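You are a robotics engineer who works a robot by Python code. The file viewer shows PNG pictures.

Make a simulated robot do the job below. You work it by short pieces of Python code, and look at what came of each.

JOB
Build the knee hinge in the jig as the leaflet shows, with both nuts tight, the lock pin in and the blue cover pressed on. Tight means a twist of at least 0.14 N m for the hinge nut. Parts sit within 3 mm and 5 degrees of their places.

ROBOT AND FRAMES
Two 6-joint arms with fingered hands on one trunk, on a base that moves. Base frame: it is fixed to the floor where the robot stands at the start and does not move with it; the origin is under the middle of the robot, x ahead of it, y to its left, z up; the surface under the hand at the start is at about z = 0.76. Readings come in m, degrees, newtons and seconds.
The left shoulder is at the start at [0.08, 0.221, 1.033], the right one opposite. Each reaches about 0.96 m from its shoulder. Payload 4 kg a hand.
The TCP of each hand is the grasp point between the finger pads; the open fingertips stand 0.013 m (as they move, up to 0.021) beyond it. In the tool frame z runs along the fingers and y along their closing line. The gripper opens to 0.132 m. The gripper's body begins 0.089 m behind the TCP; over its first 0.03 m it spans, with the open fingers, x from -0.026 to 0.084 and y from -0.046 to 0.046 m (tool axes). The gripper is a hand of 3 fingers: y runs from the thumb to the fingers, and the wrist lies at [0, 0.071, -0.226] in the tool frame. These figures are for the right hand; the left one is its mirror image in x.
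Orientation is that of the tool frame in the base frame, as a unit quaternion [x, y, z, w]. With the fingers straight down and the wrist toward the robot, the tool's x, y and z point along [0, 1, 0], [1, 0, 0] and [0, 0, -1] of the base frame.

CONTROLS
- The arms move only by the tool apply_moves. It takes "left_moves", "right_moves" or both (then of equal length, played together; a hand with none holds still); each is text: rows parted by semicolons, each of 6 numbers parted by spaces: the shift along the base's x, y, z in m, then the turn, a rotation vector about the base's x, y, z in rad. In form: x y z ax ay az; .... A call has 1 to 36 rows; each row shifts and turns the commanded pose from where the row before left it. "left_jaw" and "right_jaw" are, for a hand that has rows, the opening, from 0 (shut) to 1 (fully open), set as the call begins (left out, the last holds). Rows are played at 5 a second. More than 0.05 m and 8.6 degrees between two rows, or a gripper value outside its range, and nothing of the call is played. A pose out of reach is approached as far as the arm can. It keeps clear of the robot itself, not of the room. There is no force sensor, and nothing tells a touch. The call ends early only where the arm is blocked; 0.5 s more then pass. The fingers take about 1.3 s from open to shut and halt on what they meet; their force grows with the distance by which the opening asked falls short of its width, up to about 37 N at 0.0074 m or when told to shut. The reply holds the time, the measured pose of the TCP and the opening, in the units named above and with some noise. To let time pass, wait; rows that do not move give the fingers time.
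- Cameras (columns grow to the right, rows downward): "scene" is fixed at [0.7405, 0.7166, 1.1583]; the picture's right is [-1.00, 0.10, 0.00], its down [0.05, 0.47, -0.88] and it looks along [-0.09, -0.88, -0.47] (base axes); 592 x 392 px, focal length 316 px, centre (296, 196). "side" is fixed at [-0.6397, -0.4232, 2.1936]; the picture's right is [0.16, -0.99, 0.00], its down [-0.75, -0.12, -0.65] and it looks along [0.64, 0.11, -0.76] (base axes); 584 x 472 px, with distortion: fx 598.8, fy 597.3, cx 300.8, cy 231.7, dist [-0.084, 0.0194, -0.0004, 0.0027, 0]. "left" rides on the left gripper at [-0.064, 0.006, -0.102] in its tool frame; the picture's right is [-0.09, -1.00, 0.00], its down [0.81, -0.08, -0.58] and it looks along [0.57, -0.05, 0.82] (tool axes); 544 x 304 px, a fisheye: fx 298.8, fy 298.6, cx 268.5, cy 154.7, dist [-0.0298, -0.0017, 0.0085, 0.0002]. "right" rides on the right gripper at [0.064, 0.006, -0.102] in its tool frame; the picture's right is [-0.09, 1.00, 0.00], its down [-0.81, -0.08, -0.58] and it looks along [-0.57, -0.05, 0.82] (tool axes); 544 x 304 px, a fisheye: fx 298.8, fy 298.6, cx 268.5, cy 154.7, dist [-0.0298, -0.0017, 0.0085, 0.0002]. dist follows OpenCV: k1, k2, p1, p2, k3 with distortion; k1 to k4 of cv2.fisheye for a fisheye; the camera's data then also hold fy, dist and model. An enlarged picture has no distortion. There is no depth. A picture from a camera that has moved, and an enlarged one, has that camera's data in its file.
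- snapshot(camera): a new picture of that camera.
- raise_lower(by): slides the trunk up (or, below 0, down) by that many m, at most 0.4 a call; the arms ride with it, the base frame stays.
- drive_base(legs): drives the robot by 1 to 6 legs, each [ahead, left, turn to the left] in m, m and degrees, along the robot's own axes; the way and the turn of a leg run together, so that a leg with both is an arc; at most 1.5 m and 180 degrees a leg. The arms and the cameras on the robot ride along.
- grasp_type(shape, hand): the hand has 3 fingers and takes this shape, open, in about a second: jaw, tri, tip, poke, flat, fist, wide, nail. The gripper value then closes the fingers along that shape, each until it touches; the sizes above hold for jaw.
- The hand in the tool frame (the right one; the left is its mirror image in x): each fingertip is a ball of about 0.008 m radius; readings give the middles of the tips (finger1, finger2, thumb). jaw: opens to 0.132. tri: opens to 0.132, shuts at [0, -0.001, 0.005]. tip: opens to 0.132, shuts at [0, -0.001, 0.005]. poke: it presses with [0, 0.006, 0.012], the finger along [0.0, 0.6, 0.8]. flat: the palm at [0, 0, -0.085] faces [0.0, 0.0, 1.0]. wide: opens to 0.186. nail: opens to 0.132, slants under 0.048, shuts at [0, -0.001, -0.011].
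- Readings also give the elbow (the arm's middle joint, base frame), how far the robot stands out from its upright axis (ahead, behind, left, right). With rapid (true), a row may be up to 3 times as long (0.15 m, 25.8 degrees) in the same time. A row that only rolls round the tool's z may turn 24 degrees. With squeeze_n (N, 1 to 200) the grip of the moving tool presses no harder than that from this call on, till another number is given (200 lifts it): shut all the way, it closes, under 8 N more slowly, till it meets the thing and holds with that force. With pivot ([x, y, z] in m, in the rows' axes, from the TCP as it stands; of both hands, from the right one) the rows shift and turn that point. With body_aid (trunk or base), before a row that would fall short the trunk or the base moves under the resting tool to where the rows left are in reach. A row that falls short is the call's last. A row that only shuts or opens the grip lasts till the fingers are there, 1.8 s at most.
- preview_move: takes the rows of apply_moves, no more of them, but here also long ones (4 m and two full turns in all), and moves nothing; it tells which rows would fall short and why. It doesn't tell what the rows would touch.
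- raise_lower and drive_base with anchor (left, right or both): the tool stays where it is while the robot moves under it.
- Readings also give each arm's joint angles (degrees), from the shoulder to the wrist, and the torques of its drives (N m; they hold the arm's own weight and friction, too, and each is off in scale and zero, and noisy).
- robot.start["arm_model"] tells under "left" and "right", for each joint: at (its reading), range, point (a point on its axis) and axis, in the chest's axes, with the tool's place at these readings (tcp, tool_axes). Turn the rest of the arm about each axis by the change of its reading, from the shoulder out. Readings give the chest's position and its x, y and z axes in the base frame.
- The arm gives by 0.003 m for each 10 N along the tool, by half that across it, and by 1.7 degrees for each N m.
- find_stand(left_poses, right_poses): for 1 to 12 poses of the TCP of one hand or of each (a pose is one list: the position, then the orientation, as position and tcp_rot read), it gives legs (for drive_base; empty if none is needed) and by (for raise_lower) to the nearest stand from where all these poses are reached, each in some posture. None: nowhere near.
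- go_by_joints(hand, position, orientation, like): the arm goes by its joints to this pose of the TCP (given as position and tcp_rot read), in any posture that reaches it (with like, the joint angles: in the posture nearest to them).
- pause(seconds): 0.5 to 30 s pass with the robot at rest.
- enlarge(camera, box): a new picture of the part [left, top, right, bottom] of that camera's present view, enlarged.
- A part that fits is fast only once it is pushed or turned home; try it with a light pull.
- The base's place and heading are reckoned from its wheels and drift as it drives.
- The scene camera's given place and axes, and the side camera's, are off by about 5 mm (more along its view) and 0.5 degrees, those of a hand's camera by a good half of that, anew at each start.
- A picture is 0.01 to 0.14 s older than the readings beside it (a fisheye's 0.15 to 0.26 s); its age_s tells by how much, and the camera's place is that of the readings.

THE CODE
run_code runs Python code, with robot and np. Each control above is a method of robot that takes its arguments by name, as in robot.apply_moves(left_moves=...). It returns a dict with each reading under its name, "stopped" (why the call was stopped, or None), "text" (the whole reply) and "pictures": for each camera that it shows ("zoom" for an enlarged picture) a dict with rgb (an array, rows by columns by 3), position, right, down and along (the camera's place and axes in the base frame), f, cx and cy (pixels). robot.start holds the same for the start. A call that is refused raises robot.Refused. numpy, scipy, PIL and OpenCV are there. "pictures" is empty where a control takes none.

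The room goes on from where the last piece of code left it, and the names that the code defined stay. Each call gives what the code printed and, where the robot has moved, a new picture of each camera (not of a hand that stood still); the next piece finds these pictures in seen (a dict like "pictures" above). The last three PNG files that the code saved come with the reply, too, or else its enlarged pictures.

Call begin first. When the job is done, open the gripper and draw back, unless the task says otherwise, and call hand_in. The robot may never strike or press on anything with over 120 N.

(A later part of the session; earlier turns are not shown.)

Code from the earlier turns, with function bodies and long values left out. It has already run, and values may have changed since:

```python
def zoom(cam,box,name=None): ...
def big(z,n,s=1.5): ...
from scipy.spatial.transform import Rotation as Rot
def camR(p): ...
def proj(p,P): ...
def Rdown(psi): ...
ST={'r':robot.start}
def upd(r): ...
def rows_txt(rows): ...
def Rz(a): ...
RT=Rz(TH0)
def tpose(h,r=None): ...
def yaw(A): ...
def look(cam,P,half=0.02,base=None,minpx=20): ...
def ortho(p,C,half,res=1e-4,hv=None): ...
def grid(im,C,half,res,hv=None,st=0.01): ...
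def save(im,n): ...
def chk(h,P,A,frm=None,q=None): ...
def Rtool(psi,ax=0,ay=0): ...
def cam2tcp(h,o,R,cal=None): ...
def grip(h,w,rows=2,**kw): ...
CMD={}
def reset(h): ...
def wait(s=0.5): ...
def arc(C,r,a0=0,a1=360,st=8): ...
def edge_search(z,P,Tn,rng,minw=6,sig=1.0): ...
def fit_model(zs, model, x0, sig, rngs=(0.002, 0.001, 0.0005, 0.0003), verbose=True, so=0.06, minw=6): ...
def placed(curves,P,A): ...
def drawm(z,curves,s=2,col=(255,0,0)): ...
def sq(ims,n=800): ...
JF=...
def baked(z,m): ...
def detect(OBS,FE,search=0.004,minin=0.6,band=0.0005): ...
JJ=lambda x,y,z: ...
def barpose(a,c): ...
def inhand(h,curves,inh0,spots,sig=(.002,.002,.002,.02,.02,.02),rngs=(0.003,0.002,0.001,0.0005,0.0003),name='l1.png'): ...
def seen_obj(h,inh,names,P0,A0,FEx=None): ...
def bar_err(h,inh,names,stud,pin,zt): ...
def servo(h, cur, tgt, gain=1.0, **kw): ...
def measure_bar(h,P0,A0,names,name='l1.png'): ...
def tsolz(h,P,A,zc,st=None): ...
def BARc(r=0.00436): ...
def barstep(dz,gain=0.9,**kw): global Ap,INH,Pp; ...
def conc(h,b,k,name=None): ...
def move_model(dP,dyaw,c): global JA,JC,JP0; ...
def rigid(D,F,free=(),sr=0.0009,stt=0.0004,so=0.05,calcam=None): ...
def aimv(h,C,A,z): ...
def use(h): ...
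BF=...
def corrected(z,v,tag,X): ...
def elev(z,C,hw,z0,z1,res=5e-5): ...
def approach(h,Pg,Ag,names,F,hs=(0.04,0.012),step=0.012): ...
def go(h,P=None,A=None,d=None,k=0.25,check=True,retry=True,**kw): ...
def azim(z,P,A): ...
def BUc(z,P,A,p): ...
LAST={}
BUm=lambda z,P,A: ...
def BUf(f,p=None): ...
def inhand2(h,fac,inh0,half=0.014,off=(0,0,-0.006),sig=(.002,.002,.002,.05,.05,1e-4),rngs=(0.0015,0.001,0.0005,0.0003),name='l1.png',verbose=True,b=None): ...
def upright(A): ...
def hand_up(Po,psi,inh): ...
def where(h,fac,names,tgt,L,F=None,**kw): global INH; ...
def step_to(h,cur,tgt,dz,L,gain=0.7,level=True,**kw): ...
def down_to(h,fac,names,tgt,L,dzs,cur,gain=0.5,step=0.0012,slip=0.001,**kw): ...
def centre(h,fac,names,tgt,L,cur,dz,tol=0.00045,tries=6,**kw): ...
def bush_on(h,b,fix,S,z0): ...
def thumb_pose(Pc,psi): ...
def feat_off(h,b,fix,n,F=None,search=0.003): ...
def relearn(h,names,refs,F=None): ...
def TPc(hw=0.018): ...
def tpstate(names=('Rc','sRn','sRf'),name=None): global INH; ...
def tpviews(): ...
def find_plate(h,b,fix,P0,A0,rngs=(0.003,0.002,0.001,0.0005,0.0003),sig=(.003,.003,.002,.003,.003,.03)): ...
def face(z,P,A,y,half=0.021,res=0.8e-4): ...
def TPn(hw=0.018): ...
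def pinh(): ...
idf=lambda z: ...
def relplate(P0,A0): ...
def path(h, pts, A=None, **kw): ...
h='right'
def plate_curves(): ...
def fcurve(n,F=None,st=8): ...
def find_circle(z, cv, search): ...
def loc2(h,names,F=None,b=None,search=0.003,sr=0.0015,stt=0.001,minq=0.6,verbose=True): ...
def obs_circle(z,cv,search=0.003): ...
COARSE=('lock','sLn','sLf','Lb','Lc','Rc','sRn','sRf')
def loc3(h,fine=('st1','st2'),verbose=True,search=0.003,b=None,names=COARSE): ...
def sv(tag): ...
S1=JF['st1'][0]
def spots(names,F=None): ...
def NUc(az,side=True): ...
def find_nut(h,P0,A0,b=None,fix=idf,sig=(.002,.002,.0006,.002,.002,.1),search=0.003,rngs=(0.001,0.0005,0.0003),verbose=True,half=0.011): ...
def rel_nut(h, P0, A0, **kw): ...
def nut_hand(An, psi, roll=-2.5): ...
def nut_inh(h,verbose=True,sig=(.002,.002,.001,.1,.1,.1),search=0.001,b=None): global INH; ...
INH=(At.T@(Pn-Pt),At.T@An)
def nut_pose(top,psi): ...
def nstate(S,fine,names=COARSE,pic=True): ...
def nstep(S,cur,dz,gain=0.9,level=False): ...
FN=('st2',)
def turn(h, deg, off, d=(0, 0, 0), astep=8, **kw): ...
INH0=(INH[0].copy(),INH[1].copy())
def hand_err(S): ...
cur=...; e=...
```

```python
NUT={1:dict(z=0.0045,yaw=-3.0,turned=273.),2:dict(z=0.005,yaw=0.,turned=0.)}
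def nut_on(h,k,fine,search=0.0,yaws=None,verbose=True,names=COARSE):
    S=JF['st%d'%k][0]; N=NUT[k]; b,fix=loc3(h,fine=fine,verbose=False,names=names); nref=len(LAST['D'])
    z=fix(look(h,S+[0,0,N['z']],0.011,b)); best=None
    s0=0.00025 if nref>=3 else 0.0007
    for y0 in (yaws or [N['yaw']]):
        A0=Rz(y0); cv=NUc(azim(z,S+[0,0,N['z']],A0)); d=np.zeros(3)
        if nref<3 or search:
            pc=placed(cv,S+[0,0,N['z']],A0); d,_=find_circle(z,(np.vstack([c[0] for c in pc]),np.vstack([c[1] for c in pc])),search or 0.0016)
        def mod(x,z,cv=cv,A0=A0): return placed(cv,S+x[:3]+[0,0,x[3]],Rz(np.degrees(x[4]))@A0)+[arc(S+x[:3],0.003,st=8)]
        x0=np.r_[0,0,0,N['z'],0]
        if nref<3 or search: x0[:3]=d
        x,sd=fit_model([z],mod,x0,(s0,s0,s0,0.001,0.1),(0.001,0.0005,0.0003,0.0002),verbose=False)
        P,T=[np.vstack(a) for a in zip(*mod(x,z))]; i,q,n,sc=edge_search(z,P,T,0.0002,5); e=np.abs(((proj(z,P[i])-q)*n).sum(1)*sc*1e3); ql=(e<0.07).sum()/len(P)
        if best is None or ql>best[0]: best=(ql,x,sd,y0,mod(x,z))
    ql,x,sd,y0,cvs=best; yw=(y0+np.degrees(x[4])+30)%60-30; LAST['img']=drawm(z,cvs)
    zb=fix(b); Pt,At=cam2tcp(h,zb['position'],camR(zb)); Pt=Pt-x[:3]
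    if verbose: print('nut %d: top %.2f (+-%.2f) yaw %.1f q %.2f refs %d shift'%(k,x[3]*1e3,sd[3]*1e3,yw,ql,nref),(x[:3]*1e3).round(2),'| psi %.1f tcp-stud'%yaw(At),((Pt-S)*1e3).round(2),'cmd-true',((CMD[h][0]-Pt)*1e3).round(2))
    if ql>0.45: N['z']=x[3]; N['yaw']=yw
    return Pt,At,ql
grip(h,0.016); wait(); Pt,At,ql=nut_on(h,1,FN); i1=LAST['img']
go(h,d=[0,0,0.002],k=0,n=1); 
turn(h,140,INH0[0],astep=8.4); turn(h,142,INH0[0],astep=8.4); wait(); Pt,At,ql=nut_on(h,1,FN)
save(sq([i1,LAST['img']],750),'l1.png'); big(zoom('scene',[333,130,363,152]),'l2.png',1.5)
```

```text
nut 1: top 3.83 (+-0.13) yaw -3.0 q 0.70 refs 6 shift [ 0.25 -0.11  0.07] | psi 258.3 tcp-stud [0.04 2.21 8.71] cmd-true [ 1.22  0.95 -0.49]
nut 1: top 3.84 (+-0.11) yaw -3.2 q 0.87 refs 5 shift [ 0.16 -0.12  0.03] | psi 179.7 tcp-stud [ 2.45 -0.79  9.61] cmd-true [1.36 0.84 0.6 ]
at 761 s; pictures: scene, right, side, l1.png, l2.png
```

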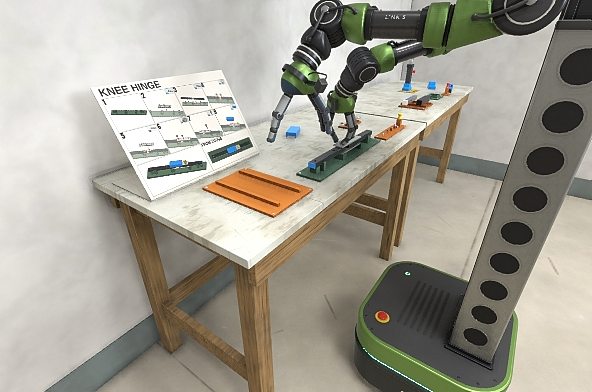

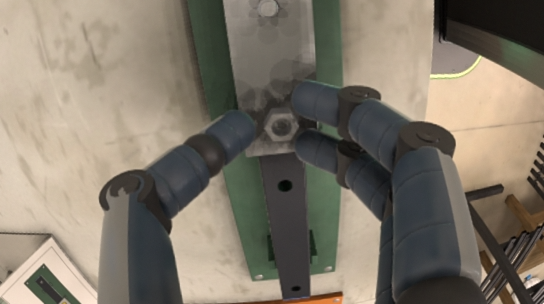

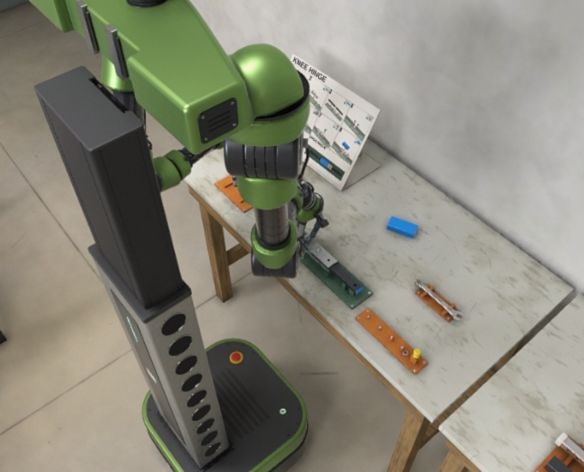

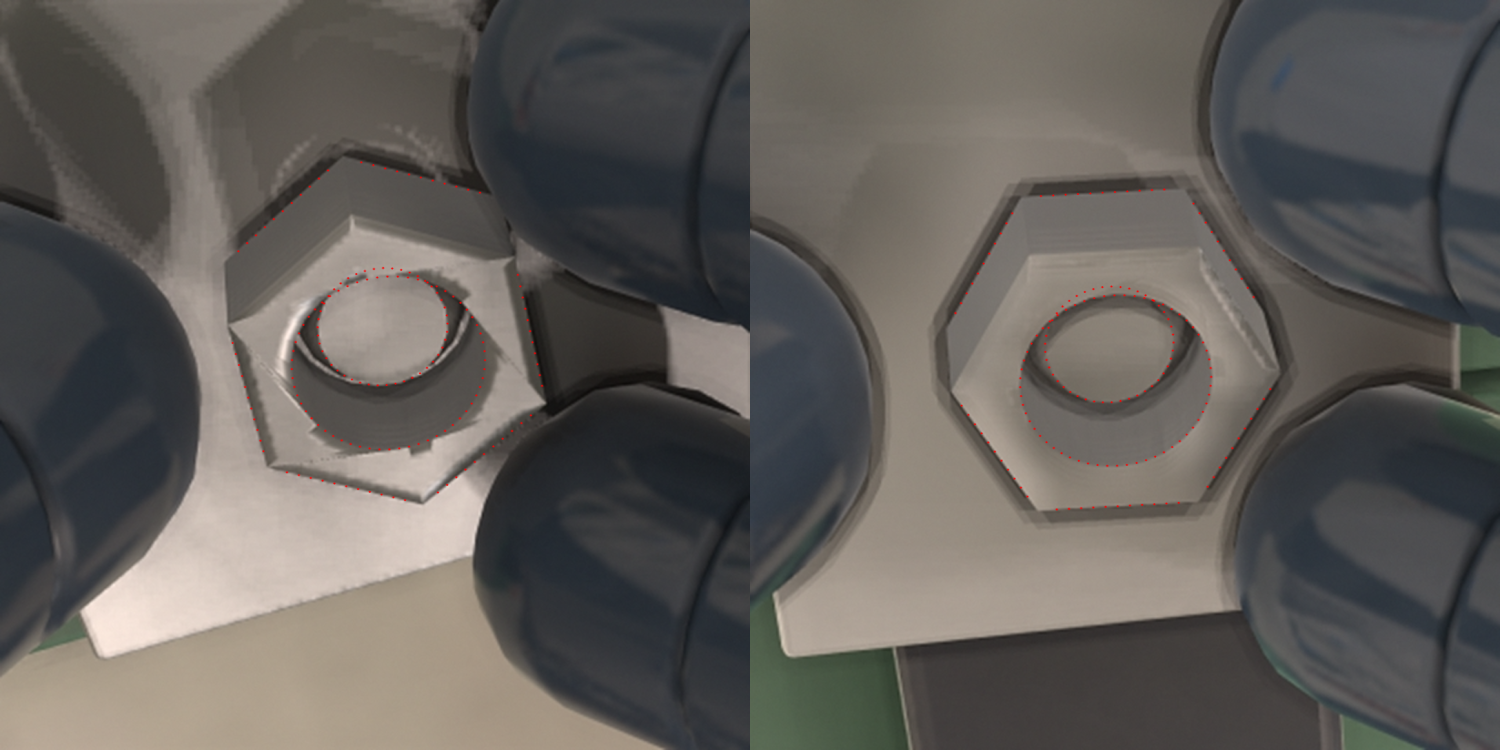

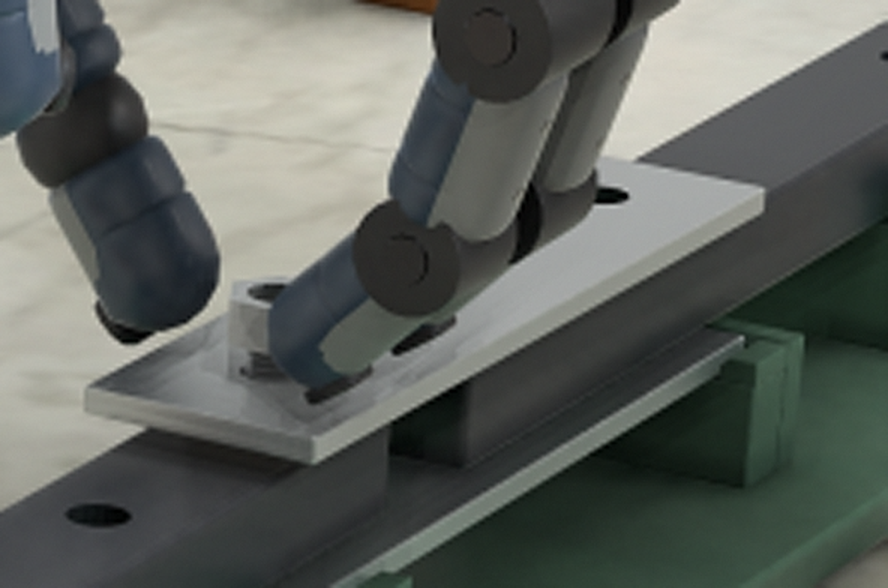

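```python
GC=np.array([0,0.0030,0.0084])   # tool-frame point that sits on the stud's top centre
ROLL=-2.8
def ff(psi): 
    p=np.radians(psi); return np.array([0.5*np.cos(p-np.radians(135)),0.6*np.cos(p-np.radians(225)),0])*1e-3
OFS={'b':np.array([0.00105,0.00025,-0.0001])}
def cmd_for(S,psi,gc=None,dz=0):
    A=Rtool(psi,ROLL); gc=GC if gc is None else gc
    return S-A@gc+OFS['b']+ff(psi)+[0,0,dz],A
def sweep(h,S,psi0,psi1,gc=None,dz=0,astep=8.4,**kw):
    n=max(1,int(np.ceil(abs(psi1-psi0)/astep))); P0,A0=CMD[h]; rows=[]
    for s in np.linspace(psi0,psi1,n+1)[1:]:
        P,A=cmd_for(S,s,gc,dz); rows.append(np.r_[RT@(P-P0),RT@Rot.from_matrix(A@A0.T).as_rotvec()]); P0,A0=P,A
    if 'jaw' in kw: kw[h+'_jaw']=kw.pop('jaw')
    for i in range(0,n,36):
        r=upd(robot.apply_moves(**{h+'_moves':rows_txt(rows[i:i+36])},**kw))
        if r['stopped']: reset(h); raise RuntimeError('stopped '+str(r['stopped']))
    CMD[h]=[P0,A0]; Pm,Am=tpose(h); ea=np.degrees(Rot.from_matrix(Am@A0.T).magnitude())
    if np.linalg.norm(Pm-P0)>0.004 or ea>1.5:
        print('!! off',((Pm-P0)*1e3).round(1),round(ea,1),[l for l in r['text'].split('\n') if ':' not in l[:32]]); raise RuntimeError('off')
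    return r
def span(S):
    P,A=tpose(h); q=None; fr_=(P,A); out={}
    for sg in (1,-1):
        fr_=(P,A); q=None; ps=(yaw(A)+130)%360-130
        while abs(ps)<260:
            Pn_,An_=cmd_for(S,ps+sg*2); c=chk(h,Pn_,An_,frm=fr_,q=q)
            if c[0]<3: break
            ps+=sg*2; fr_=(Pn_,An_); q=c[1]
        out[sg]=ps
    return out
print(span(S1))
def learn(Pt,g=0.5):
    psi=yaw(CMD[h][1]); OFS['b']+=g*((CMD[h][0]-Pt)-ff(psi)-OFS['b'])
def centre_on(k,psi,gc=None,fine=None,tries=3,tol=0.0006):
    S=JF['st%d'%k][0]
    for i in range(tries):
        P,A=cmd_for(S,psi,gc); go(h,P,A,k=0,step=0.003,check=False); wait(); Pt,At,ql=nut_on(h,k,fine or FN)
        e=Pt+At@(GC if gc is None else gc)-S
        if ql>0.45: learn(Pt,0.6)
        if np.abs(e).max()<tol: break
    return e
learn(Pt)
psi0=NUT[1]['yaw']+150-4; sweep(h,S1,180,psi0,dz=0.001); centre_on(1,psi0)
grip(h,0.003,squeeze_n=3); print(ST['r']['right_fingertips'],ST['r']['right_width'])
sweep(h,S1,psi0,20); wait(); nut_on(h,1,FN,yaws=[20-30+8,20-30+20]); i1=LAST['img']
sweep(h,S1,20,-110); wait(); nut_on(h,1,FN,yaws=[-110-30+8,-110-30+20])
grip(h,0.016); wait(); Pt,At,ql=nut_on(h,1,FN)
save(sq([i1,LAST['img']],750),'l1.png'); big(zoom('scene',[333,130,363,152]),'l2.png',1.5)
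```

```text
{1: np.float64(211.76200126759522), -1: np.float64(-134.23799873240478)}
loc: nothing {'sLn': 0.07, 'sLf': 0.53, 'Lb': 0.4, 'Lc': 0.24}
nut 1: top 3.85 (+-0.11) yaw -3.4 q 0.88 refs 0 shift [ 0.4  -1.4   0.39] | psi 142.8 tcp-stud [ 2.74 -1.67  9.21] cmd-true [ 1.5   0.03 -0.71]
nut 1: top 3.84 (+-0.11) yaw -3.3 q 0.87 refs 2 shift [ 0.04 -0.1   0.32] | psi 142.9 tcp-stud [ 2.61 -1.78  8.96] cmd-true [ 1.61 -0.1  -1.04]
nut 1: top 3.84 (+-0.11) yaw -3.3 q 0.86 refs 2 shift [ 0.05 -0.09  0.34] | psi 142.8 tcp-stud [ 2.43 -1.65  9.16] cmd-true [ 1.85 -0.4  -1.67]
[[0.0119, 0.0111, 0.0052], [-0.0125, 0.0112, 0.0056], [0.0001, -0.0112, 0.0022]] 0.0067
nut 1: top 3.50 (+-0.11) yaw -0.0 q 0.67 refs 4 shift [ 0.18 -0.08  0.17] | psi 20.3 tcp-stud [-3.42 -1.33  7.94] cmd-true [ 1.25 -0.7  -1.  ]
nut 1: top 2.90 (+-0.11) yaw -8.4 q 0.52 refs 5 shift [ 0.36  0.17 -0.09] | psi 250.2 tcp-stud [1.93 3.34 8.57] cmd-true [ 0.26  0.09 -1.63]
nut 1: top 2.93 (+-0.11) yaw -9.7 q 0.68 refs 5 shift [0.44 0.14 0.  ] | psi 250.2 tcp-stud [1.87 2.87 8.63] cmd-true [ 0.33  0.56 -1.68]
at 777 s; pictures: scene, right, side, l1.png, l2.png
```

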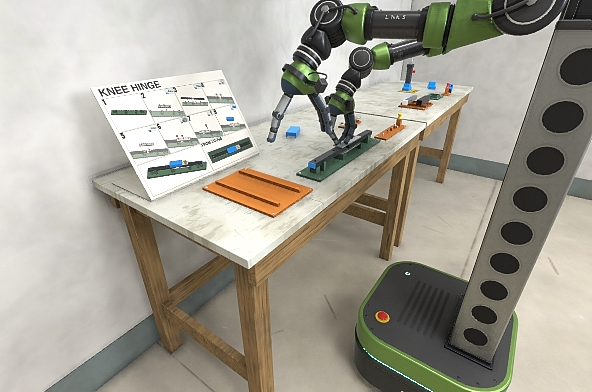

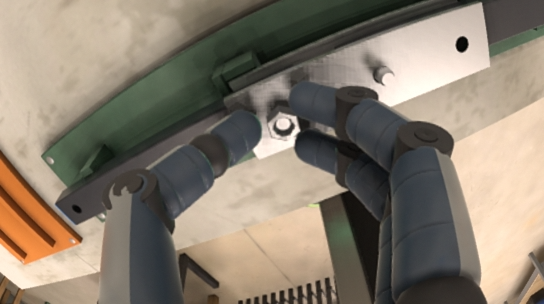

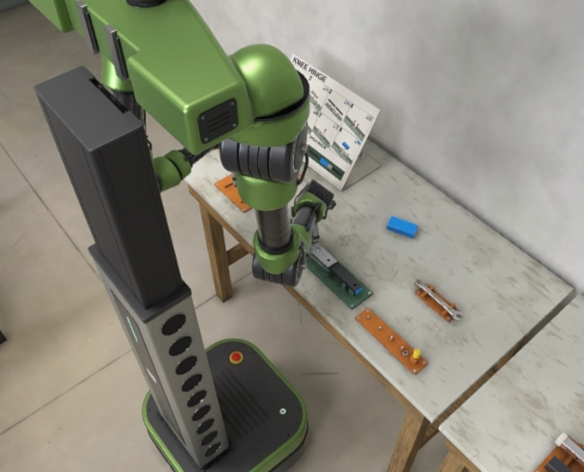

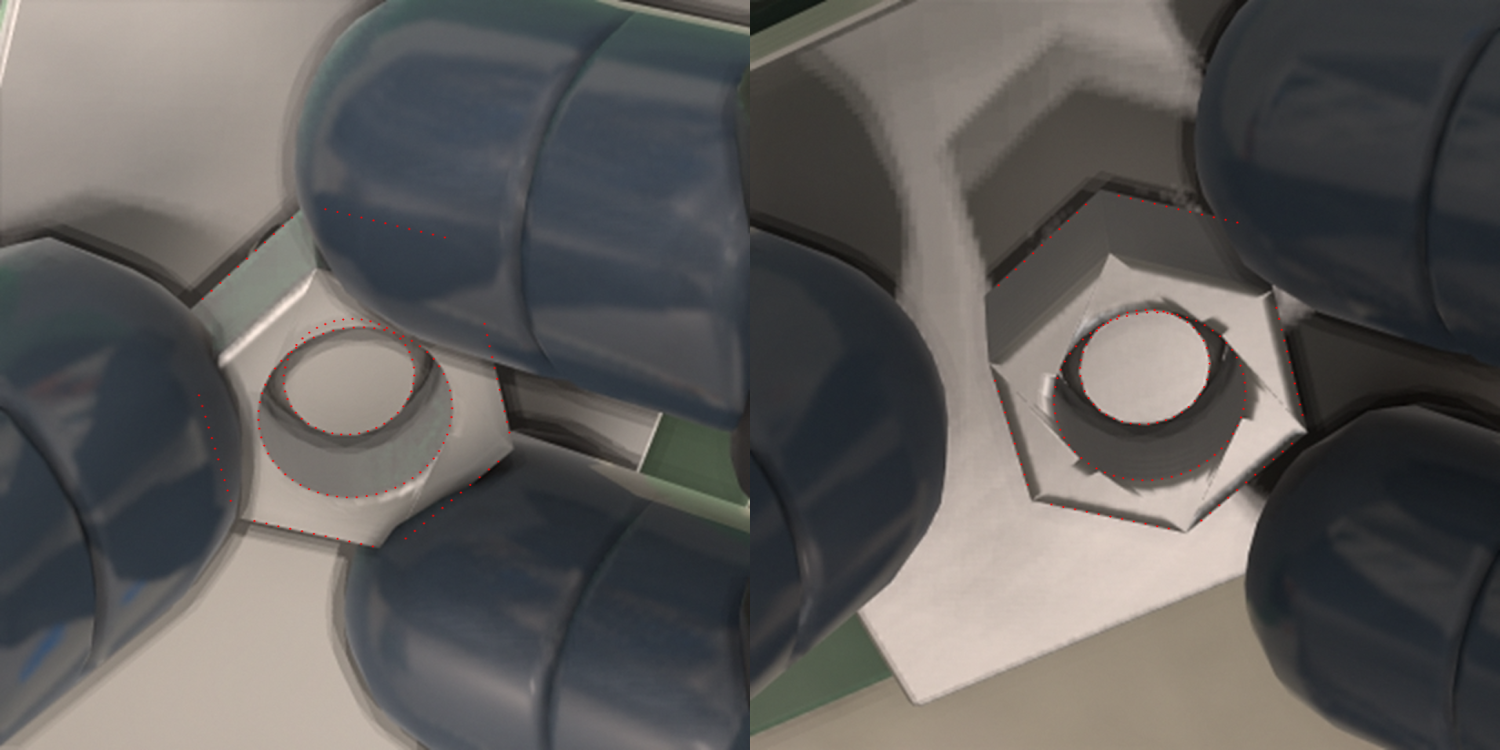

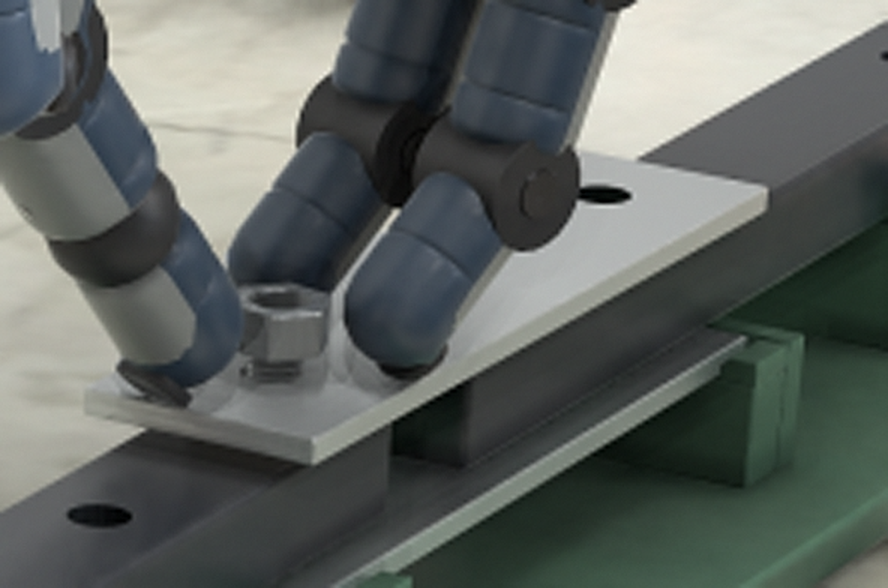

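```python
OFS['b']=np.array([0.0010,0.0002,-0.0001])
def learn(Pt,g=0.5):
    psi=yaw(CMD[h][1]); d=g*((CMD[h][0]-Pt)-ff(psi)-OFS['b']); d[2]=0; OFS['b']+=d
UP=0.0012
def centre_on(k,psi,gc=None,fine=None,tries=3,tol=0.0006,dz=UP):
    S=JF['st%d'%k][0]
    for i in range(tries):
        Pt,At,ql=nut_on(h,k,fine or FN)
        e=Pt+At@(GC if gc is None else gc)-S
        if ql<0.45 or np.abs(e[:2]).max()<tol: break
        learn(Pt,0.7); P,A=cmd_for(S,psi,gc,dz); go(h,P,A,k=0,n=1,check=False); wait()
    return e
def psi_now(): return (yaw(CMD[h][1])+140)%360-140
def stroke(k,deg=None,hi=206,lead=4,w=0.003,sq_n=3,fine=None,endpsi=-106):
    S=JF['st%d'%k][0]; N=NUT[k]; z0=N['z']; y0=N['yaw']
    pa=y0+30+60*np.floor((hi+lead-y0-30)/60); psi0=pa-lead
    P,A=cmd_for(S,psi_now(),dz=UP+0.001); go(h,P,A,k=0,n=1,check=False)
    sweep(h,S,psi_now(),psi0,dz=UP+0.001); P,A=cmd_for(S,psi0,dz=UP); go(h,P,A,k=0,n=1,check=False); wait(); centre_on(k,psi0,fine=fine)
    grip(h,w,rows=1,squeeze_n=sq_n); print('  grip',ST['r']['right_fingertips'],ST['r']['right_width'])
    psi1=endpsi if deg is None else psi0-deg
    sweep(h,S,psi0,psi1); wait()
    P,A=cmd_for(S,psi1,dz=UP); go(h,P,A,k=0,n=2,check=False,jaw=0.016/0.132,hold=2); wait()
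    N['z']=z0-(pa-psi1-10)/360*0.00125
    nut_on(h,k,fine or FN,yaws=[psi1-30+8,psi1-30+28,psi1-30+48])
    lag=(N['yaw']+30-psi1)%60; print('  hand turned %.0f, lag %.1f, sank %.2f mm = %.0f deg'%(pa-psi1,lag,(z0-N['z'])*1e3,(z0-N['z'])/0.00125*360))
    return LAST['img']
ims=[stroke(1) for i in range(2)]
save(sq(ims,750),'l1.png'); big(zoom('scene',[333,130,363,152]),'l2.png',1.5)
```

```text
nut 1: top 2.95 (+-0.10) yaw -10.2 q 0.84 refs 5 shift [ 0.15 -0.11 -0.02] | psi 196.3 tcp-stud [3.32 1.61 8.87] cmd-true [1.19 0.08 0.47]
nut 1: top 2.95 (+-0.10) yaw -10.1 q 0.86 refs 5 shift [ 0.16 -0.11 -0.02] | psi 196.3 tcp-stud [ 3.19 -0.08  9.12] cmd-true [1.29 1.3  0.22]
nut 1: top 2.95 (+-0.10) yaw -10.1 q 0.84 refs 5 shift [ 0.16 -0.11 -0.02] | psi 196.3 tcp-stud [3.72 1.47 8.62] cmd-true [0.81 0.48 0.72]
  grip [[0.0121, 0.0128, 0.0052], [-0.0126, 0.0128, 0.0054], [0.0001, -0.0137, 0.0044]] 0.0104
nut 1: top 2.14 (+-0.10) yaw 7.0 q 0.84 refs 5 shift [ 0.09 -0.01  0.07] | psi 253.9 tcp-stud [0.5  3.43 9.16] cmd-true [1.23 0.83 0.18]
  hand turned 306, lag 23.0, sank 0.79 mm = 228 deg
nut 1: top 2.16 (+-0.10) yaw 6.9 q 0.95 refs 3 shift [ 0.2  -0.09  0.04] | psi 153.4 tcp-stud [ 2.42 -1.06  9.21] cmd-true [2.12 0.17 0.13]
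!! off by 3.2 mm 0.4 deg ["right joints allow a turn about the tool's z of: [290.0, -60.0]"]
nut 1: top 2.16 (+-0.10) yaw 6.9 q 0.93 refs 3 shift [ 0.21 -0.09  0.04] | psi 153.4 tcp-stud [ 2.33 -1.08  9.19] cmd-true [ 2.63 -0.15  0.15]
nut 1: top 2.16 (+-0.10) yaw 6.9 q 0.92 refs 3 shift [ 0.2  -0.08  0.05] | psi 153.4 tcp-stud [ 3.24 -1.88  9.37] cmd-true [ 2.22  0.33 -0.03]
  grip [[0.0112, 0.0106, 0.0051], [-0.0124, 0.01, 0.0052], [0.0, -0.0114, 0.0033]] 0.0066
nut 1: top 1.22 (+-0.11) yaw -6.1 q 0.69 refs 5 shift [0.5  0.19 0.  ] | psi 254.2 tcp-stud [1.94 2.92 9.68] cmd-true [ 0.7   0.68 -0.34]
  hand turned 263, lag 9.9, sank 0.92 mm = 265 deg
at 826 s; pictures: scene, right, side, l1.png, l2.png
```

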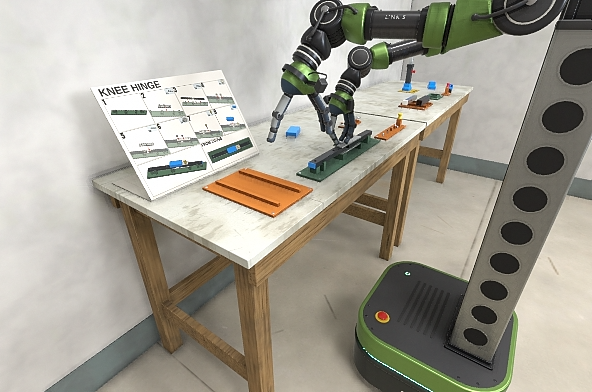

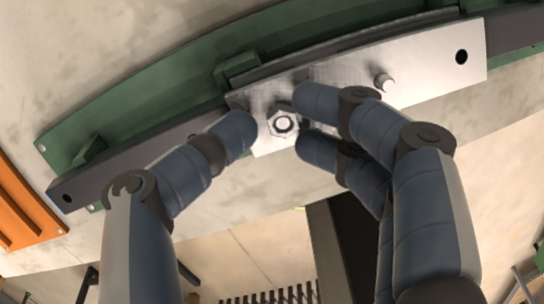

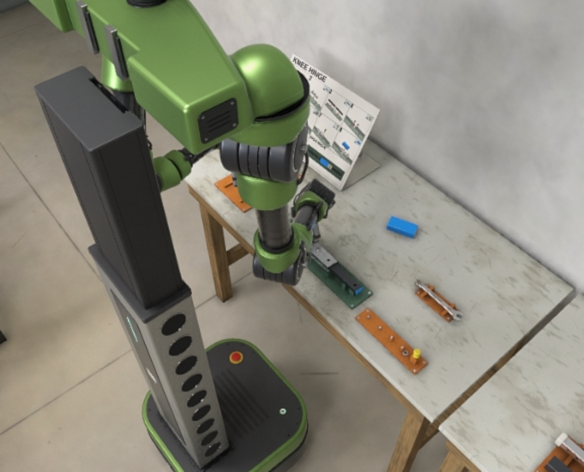

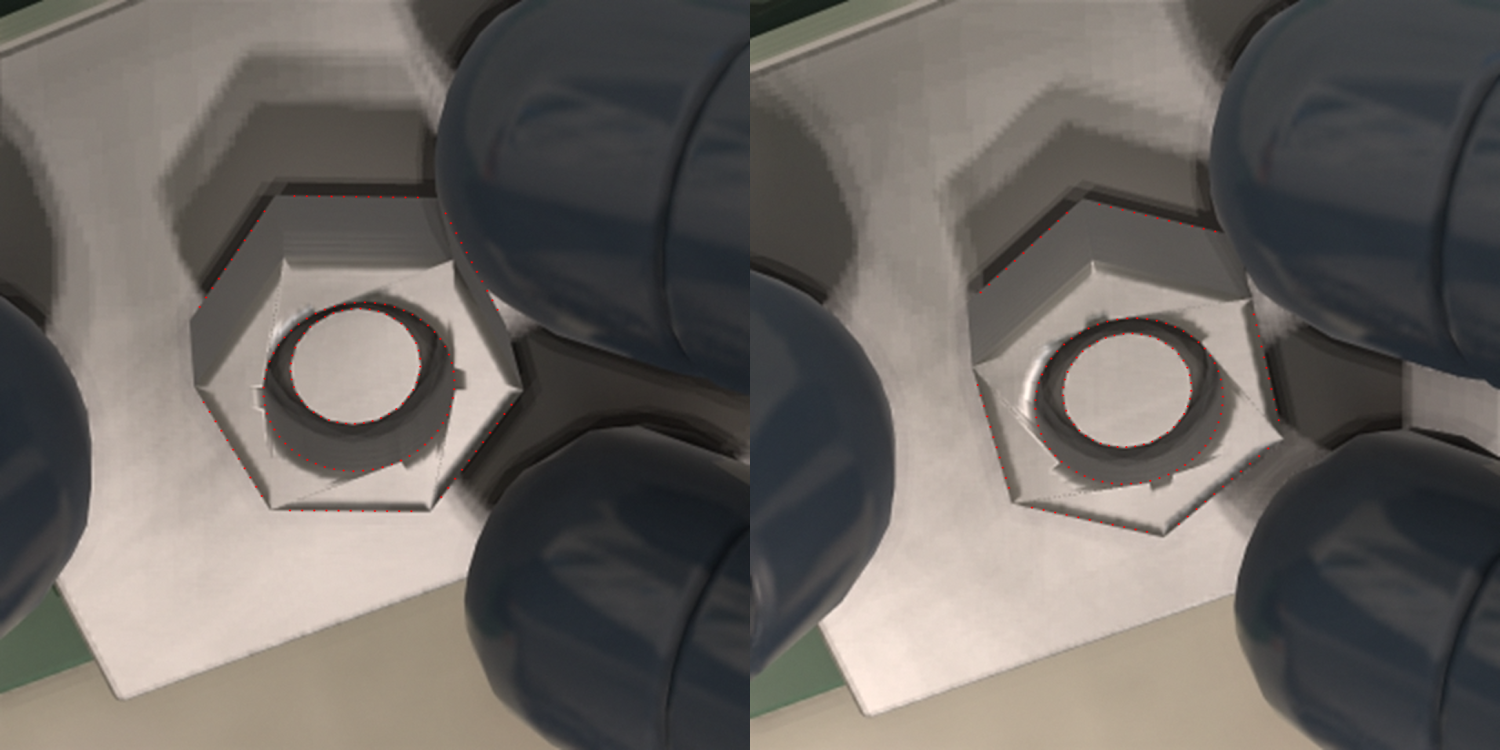

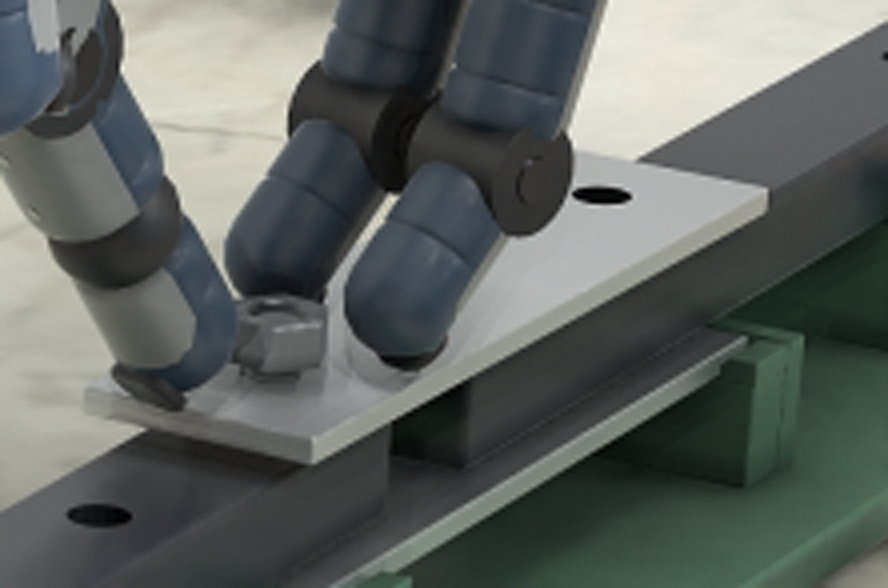

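```python
OFS['b']=np.array([0.0011,0.0003,-0.0001]); UP=0.0019
def stroke(k,deg=None,hi=206,lead=4,w=0.0,sq_n=4,fine=None,endpsi=-106,dzc=0.0):
    S=JF['st%d'%k][0]; N=NUT[k]; z0=N['z']; y0=N['yaw']
    pa=y0+30+60*np.floor((hi+lead-y0-30)/60); psi0=pa-lead
    P,A=cmd_for(S,psi_now(),dz=UP+0.001); go(h,P,A,k=0,n=1,check=False)
    sweep(h,S,psi_now(),psi0,dz=UP+0.001); P,A=cmd_for(S,psi0,dz=UP); go(h,P,A,k=0,n=1,check=False); wait(); centre_on(k,psi0,fine=fine,dz=UP,tries=2,tol=0.0007)
    P,A=cmd_for(S,psi0,dz=0.0008); go(h,P,A,k=0,n=1,check=False,jaw=0.0115/0.132,hold=1)
    P,A=cmd_for(S,psi0,dz=dzc); go(h,P,A,k=0,n=1,check=False)
    grip(h,w,rows=2,squeeze_n=sq_n); wait(); print('  grip',ST['r']['right_fingertips'],ST['r']['right_width']); nut_on(h,k,fine or FN)
    psi1=endpsi if deg is None else psi0-deg
    sweep(h,S,psi0,psi1,dz=dzc); wait(); print('  grip',ST['r']['right_fingertips'],ST['r']['right_width'])
    P,A=cmd_for(S,psi1,dz=UP); go(h,P,A,k=0,n=2,check=False,jaw=0.016/0.132,hold=2); wait()
    N['z']=z0-(pa-psi1-10)/360*0.00125
    nut_on(h,k,fine or FN,yaws=[psi1-30+8,psi1-30+28,psi1-30+48])
    lag=(N['yaw']+30-psi1)%60; print('  hand turned %.0f, lag %.1f, sank %.2f mm = %.0f deg'%(pa-psi1,lag,(z0-N['z'])*1e3,(z0-N['z'])/0.00125*360))
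    return LAST['img']
ims=[stroke(1) for i in range(1)]
save(sq(ims,750),'l1.png'); big(zoom('scene',[333,130,363,152]),'l2.png',1.5)
```

```text
nut 1: top 1.29 (+-0.10) yaw -7.0 q 0.90 refs 5 shift [ 0.26 -0.08 -0.01] | psi 200.2 tcp-stud [3.67 1.07 9.41] cmd-true [0.84 0.93 0.64]
  grip [[0.0119, 0.0104, 0.0058], [-0.0118, 0.0082, 0.0066], [0.0001, -0.0092, 0.0032]] 0.0023
nut 1: top 1.26 (+-0.12) yaw -7.2 q 0.63 refs 5 shift [ 0.26 -0.03 -0.06] | psi 200.2 tcp-stud [3.51 1.76 8.64] cmd-true [ 1.01  0.24 -0.5 ]
  grip [[0.0123, 0.0092, 0.0047], [-0.0116, 0.0079, 0.0052], [0.0001, -0.0092, 0.0032]] 0.0013
nut 1: top 0.19 (+-0.11) yaw -6.5 q 0.74 refs 5 shift [0.29 0.18 0.13] | psi 254.5 tcp-stud [ 1.27  3.22 11.06] cmd-true [ 0.53  0.88 -1.02]
  hand turned 310, lag 9.5, sank 1.02 mm = 295 deg
at 851 s; pictures: scene, side, l1.png, l2.png
```

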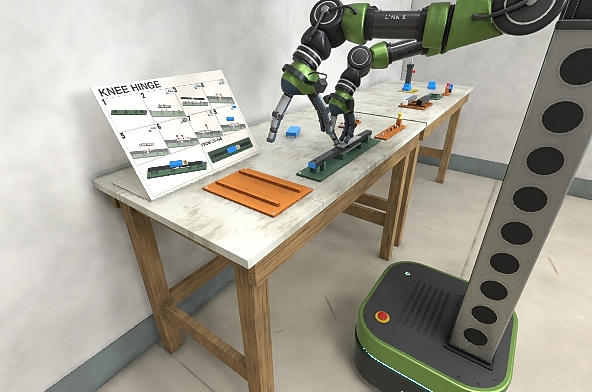

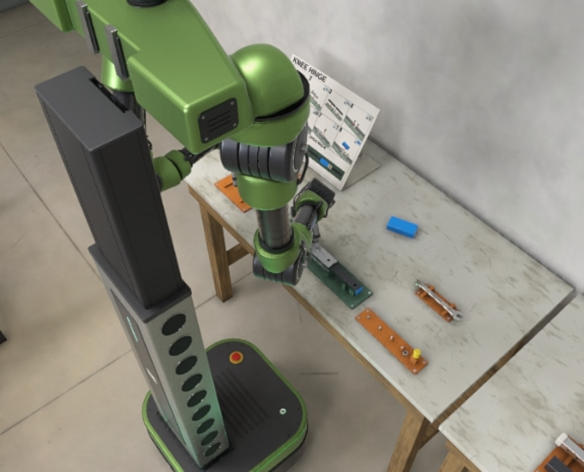

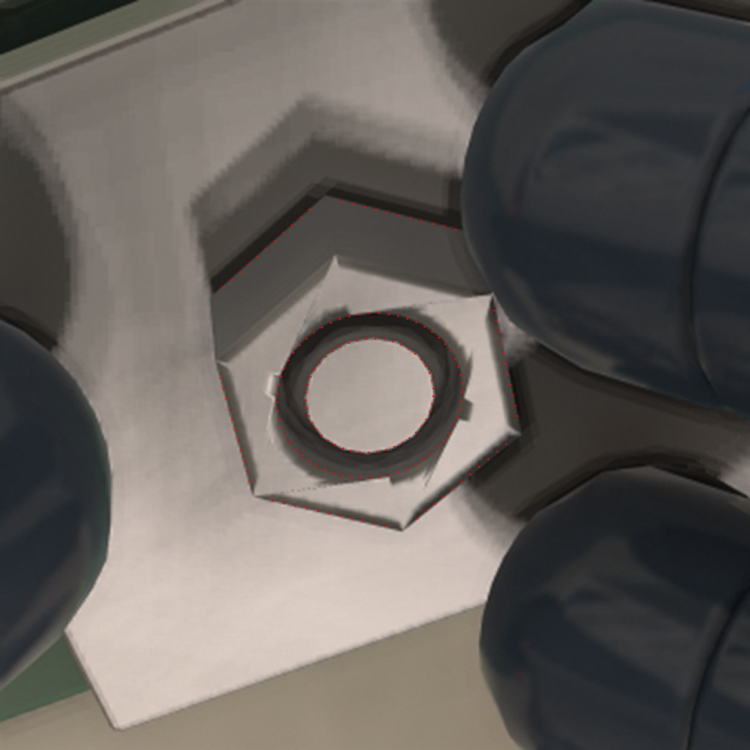

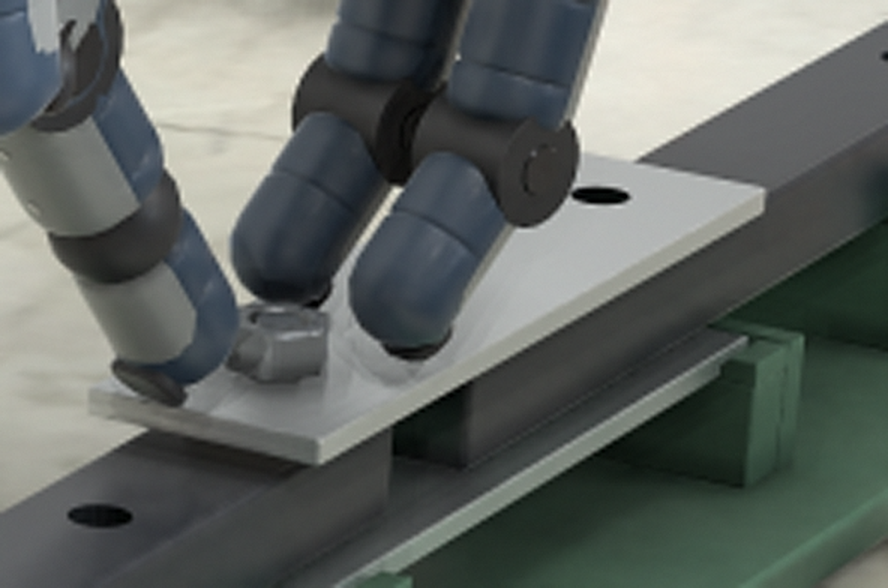

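```python
OFS['b']=np.array([0.0010,0.0003,-0.0001])
ims=[stroke(1,deg=280,dzc=-0.0004)]
save(sq(ims,750),'l1.png'); big(zoom('scene',[333,130,363,152]),'l2.png',1.5)
```

```text
nut 1: top 0.24 (+-0.11) yaw -7.2 q 0.85 refs 5 shift [ 0.17 -0.06 -0.02] | psi 199.9 tcp-stud [3.96 0.97 9.8 ] cmd-true [0.47 1.01 0.24]
nut 1: top 0.25 (+-0.11) yaw -7.3 q 0.83 refs 5 shift [ 0.17 -0.07 -0.  ] | psi 199.9 tcp-stud [2.61 1.15 9.21] cmd-true [1.29 0.94 0.83]
  grip [[0.0121, 0.0091, 0.005], [-0.0122, 0.0085, 0.0047], [0.0006, -0.0094, 0.0045]] 0.0025
nut 1: top 0.24 (+-0.12) yaw -7.3 q 0.49 refs 5 shift [ 0.14 -0.02 -0.05] | psi 200.0 tcp-stud [3.42 0.86 8.54] cmd-true [ 0.48  1.23 -0.8 ]
  grip [[0.0118, 0.007, 0.0051], [-0.0127, 0.0076, 0.0036], [-0.0004, -0.0074, 0.0034]] 0.0018
nut 1: top -0.67 (+-0.10) yaw 25.4 q 0.87 refs 6 shift [-0.03 -0.15  0.09] | psi 279.6 tcp-stud [-0.26  3.05  9.49] cmd-true [-0.24  1.08  0.56]
  hand turned 284, lag 16.0, sank 0.87 mm = 249 deg
at 875 s; pictures: scene, right, side, l1.png, l2.png
```

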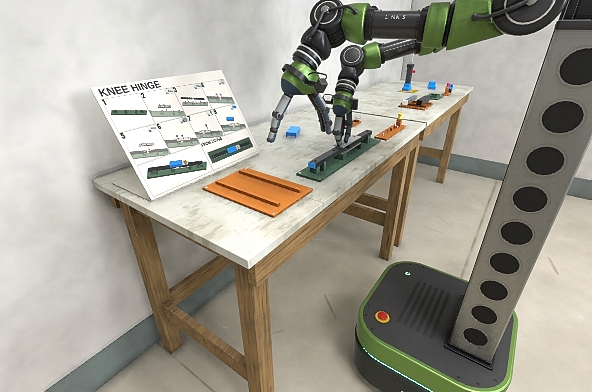

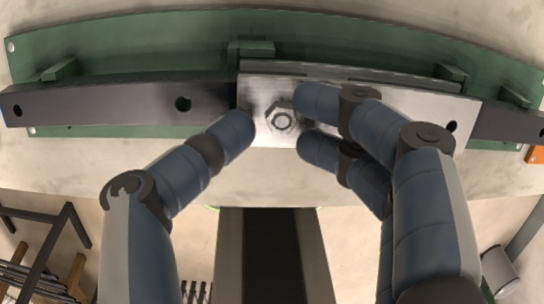

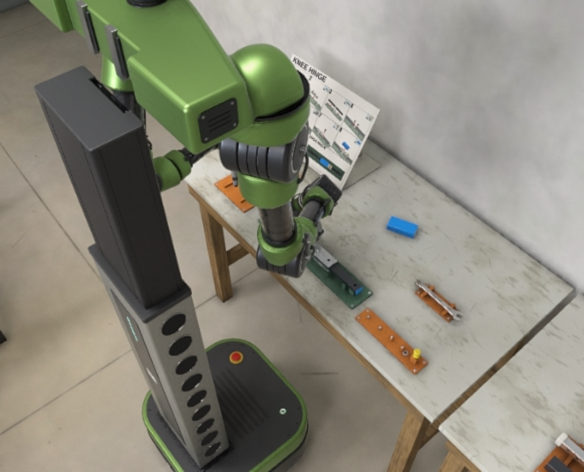

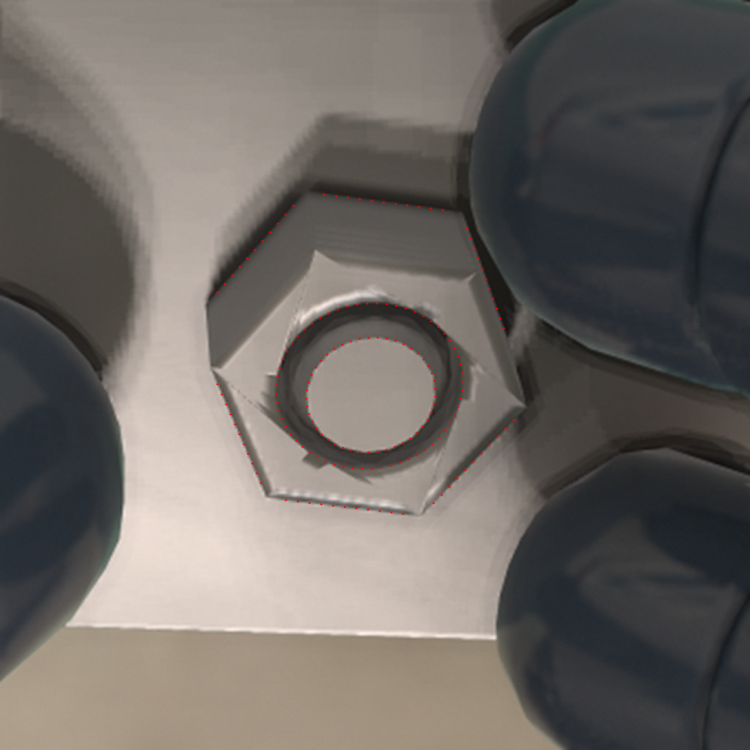

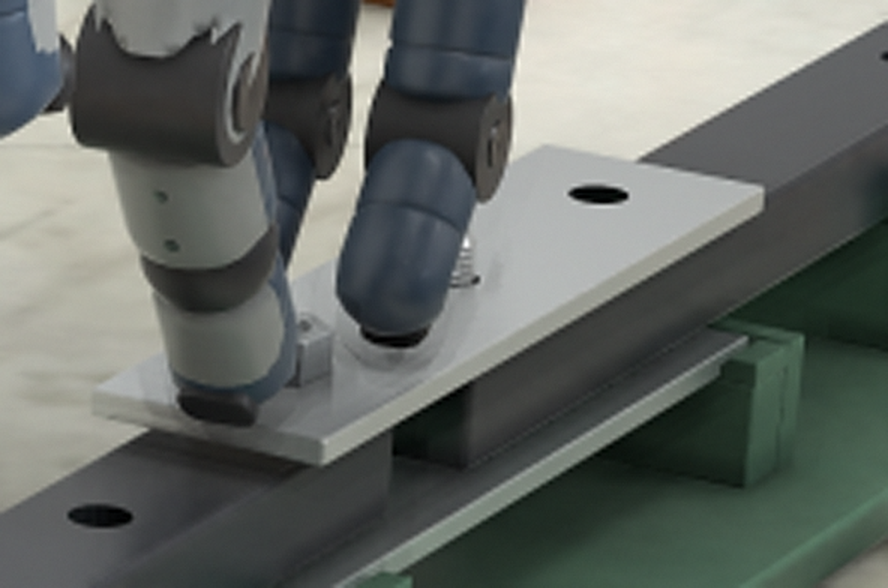

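```python
go(h,d=[0,0,0.012],k=0,step=0.006); turn(h,170,GC); reset(h)
go(h,[0.53,-0.05,0.85],Rdown(100)); go(h,[0.51,-0.24,0.845],Rdown(100))
N2=BF['n2'][0].copy(); VB=[]
for psi,Pc in ((100,[0.545,-0.30,0.845]),(20,[0.52,-0.355,0.848])):
    A=Rdown(psi); print(chk(h,np.array(Pc),A)[0]); go(h,Pc,A,astep=8); wait()
    b,fix=loc2(h,('r1','r2','r3','r4','pin'),BF); Pn,An=find_nut(h,N2,Rz(2),b=b,fix=fix); VB.append((fix(look(h,N2+[0,-0.012,0],0.035,b)),b))
C=np.r_[0.519,-0.325,0.7670]
save(np.hstack([grid(ortho(z,C,0.04,res=1e-4,hv=0.045),C,0.04,1e-4,hv=0.045,st=0.01) for z,b in VB]),'l1.png')
save(sq([z['rgb'] for z,b in VB],800),'l2.png'); big(zoom('scene',[385,112,409,134]),'l3.png',1.5)
```

```text
48.0
loc {'r1': 1.0, 'r2': 1.0, 'r3': 1.0, 'r4': 0.13, 'pin': 1.0} rot [-0.02  0.05 -0.13] t [0.81 0.9  0.04] res [0.03 0.03 0.02 0.02]
edges 115 median err mm 0.009 inl 0.98
nut [ 517.99 -317.01  773.67] yaw 1.8 tilt [-0. -0.] sd [0.08 0.03 0.4 ] [0.1 0.1 0.7]
10.9
loc {'r3': 1.0, 'r4': 0.24, 'pin': 0.98} rot [-0.08  0.09  0.  ] t [1.46 1.03 1.99] res [0.02 0.02]
edges 126 median err mm 0.019 inl 1.00
nut [ 517.93 -316.62  774.29] yaw 1.9 tilt [ 0. -0.] sd [0.04 0.05 0.4 ] [0.1 0.1 0.7]
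at 890 s; pictures: scene, right, side, l1.png, l2.png, l3.png
```

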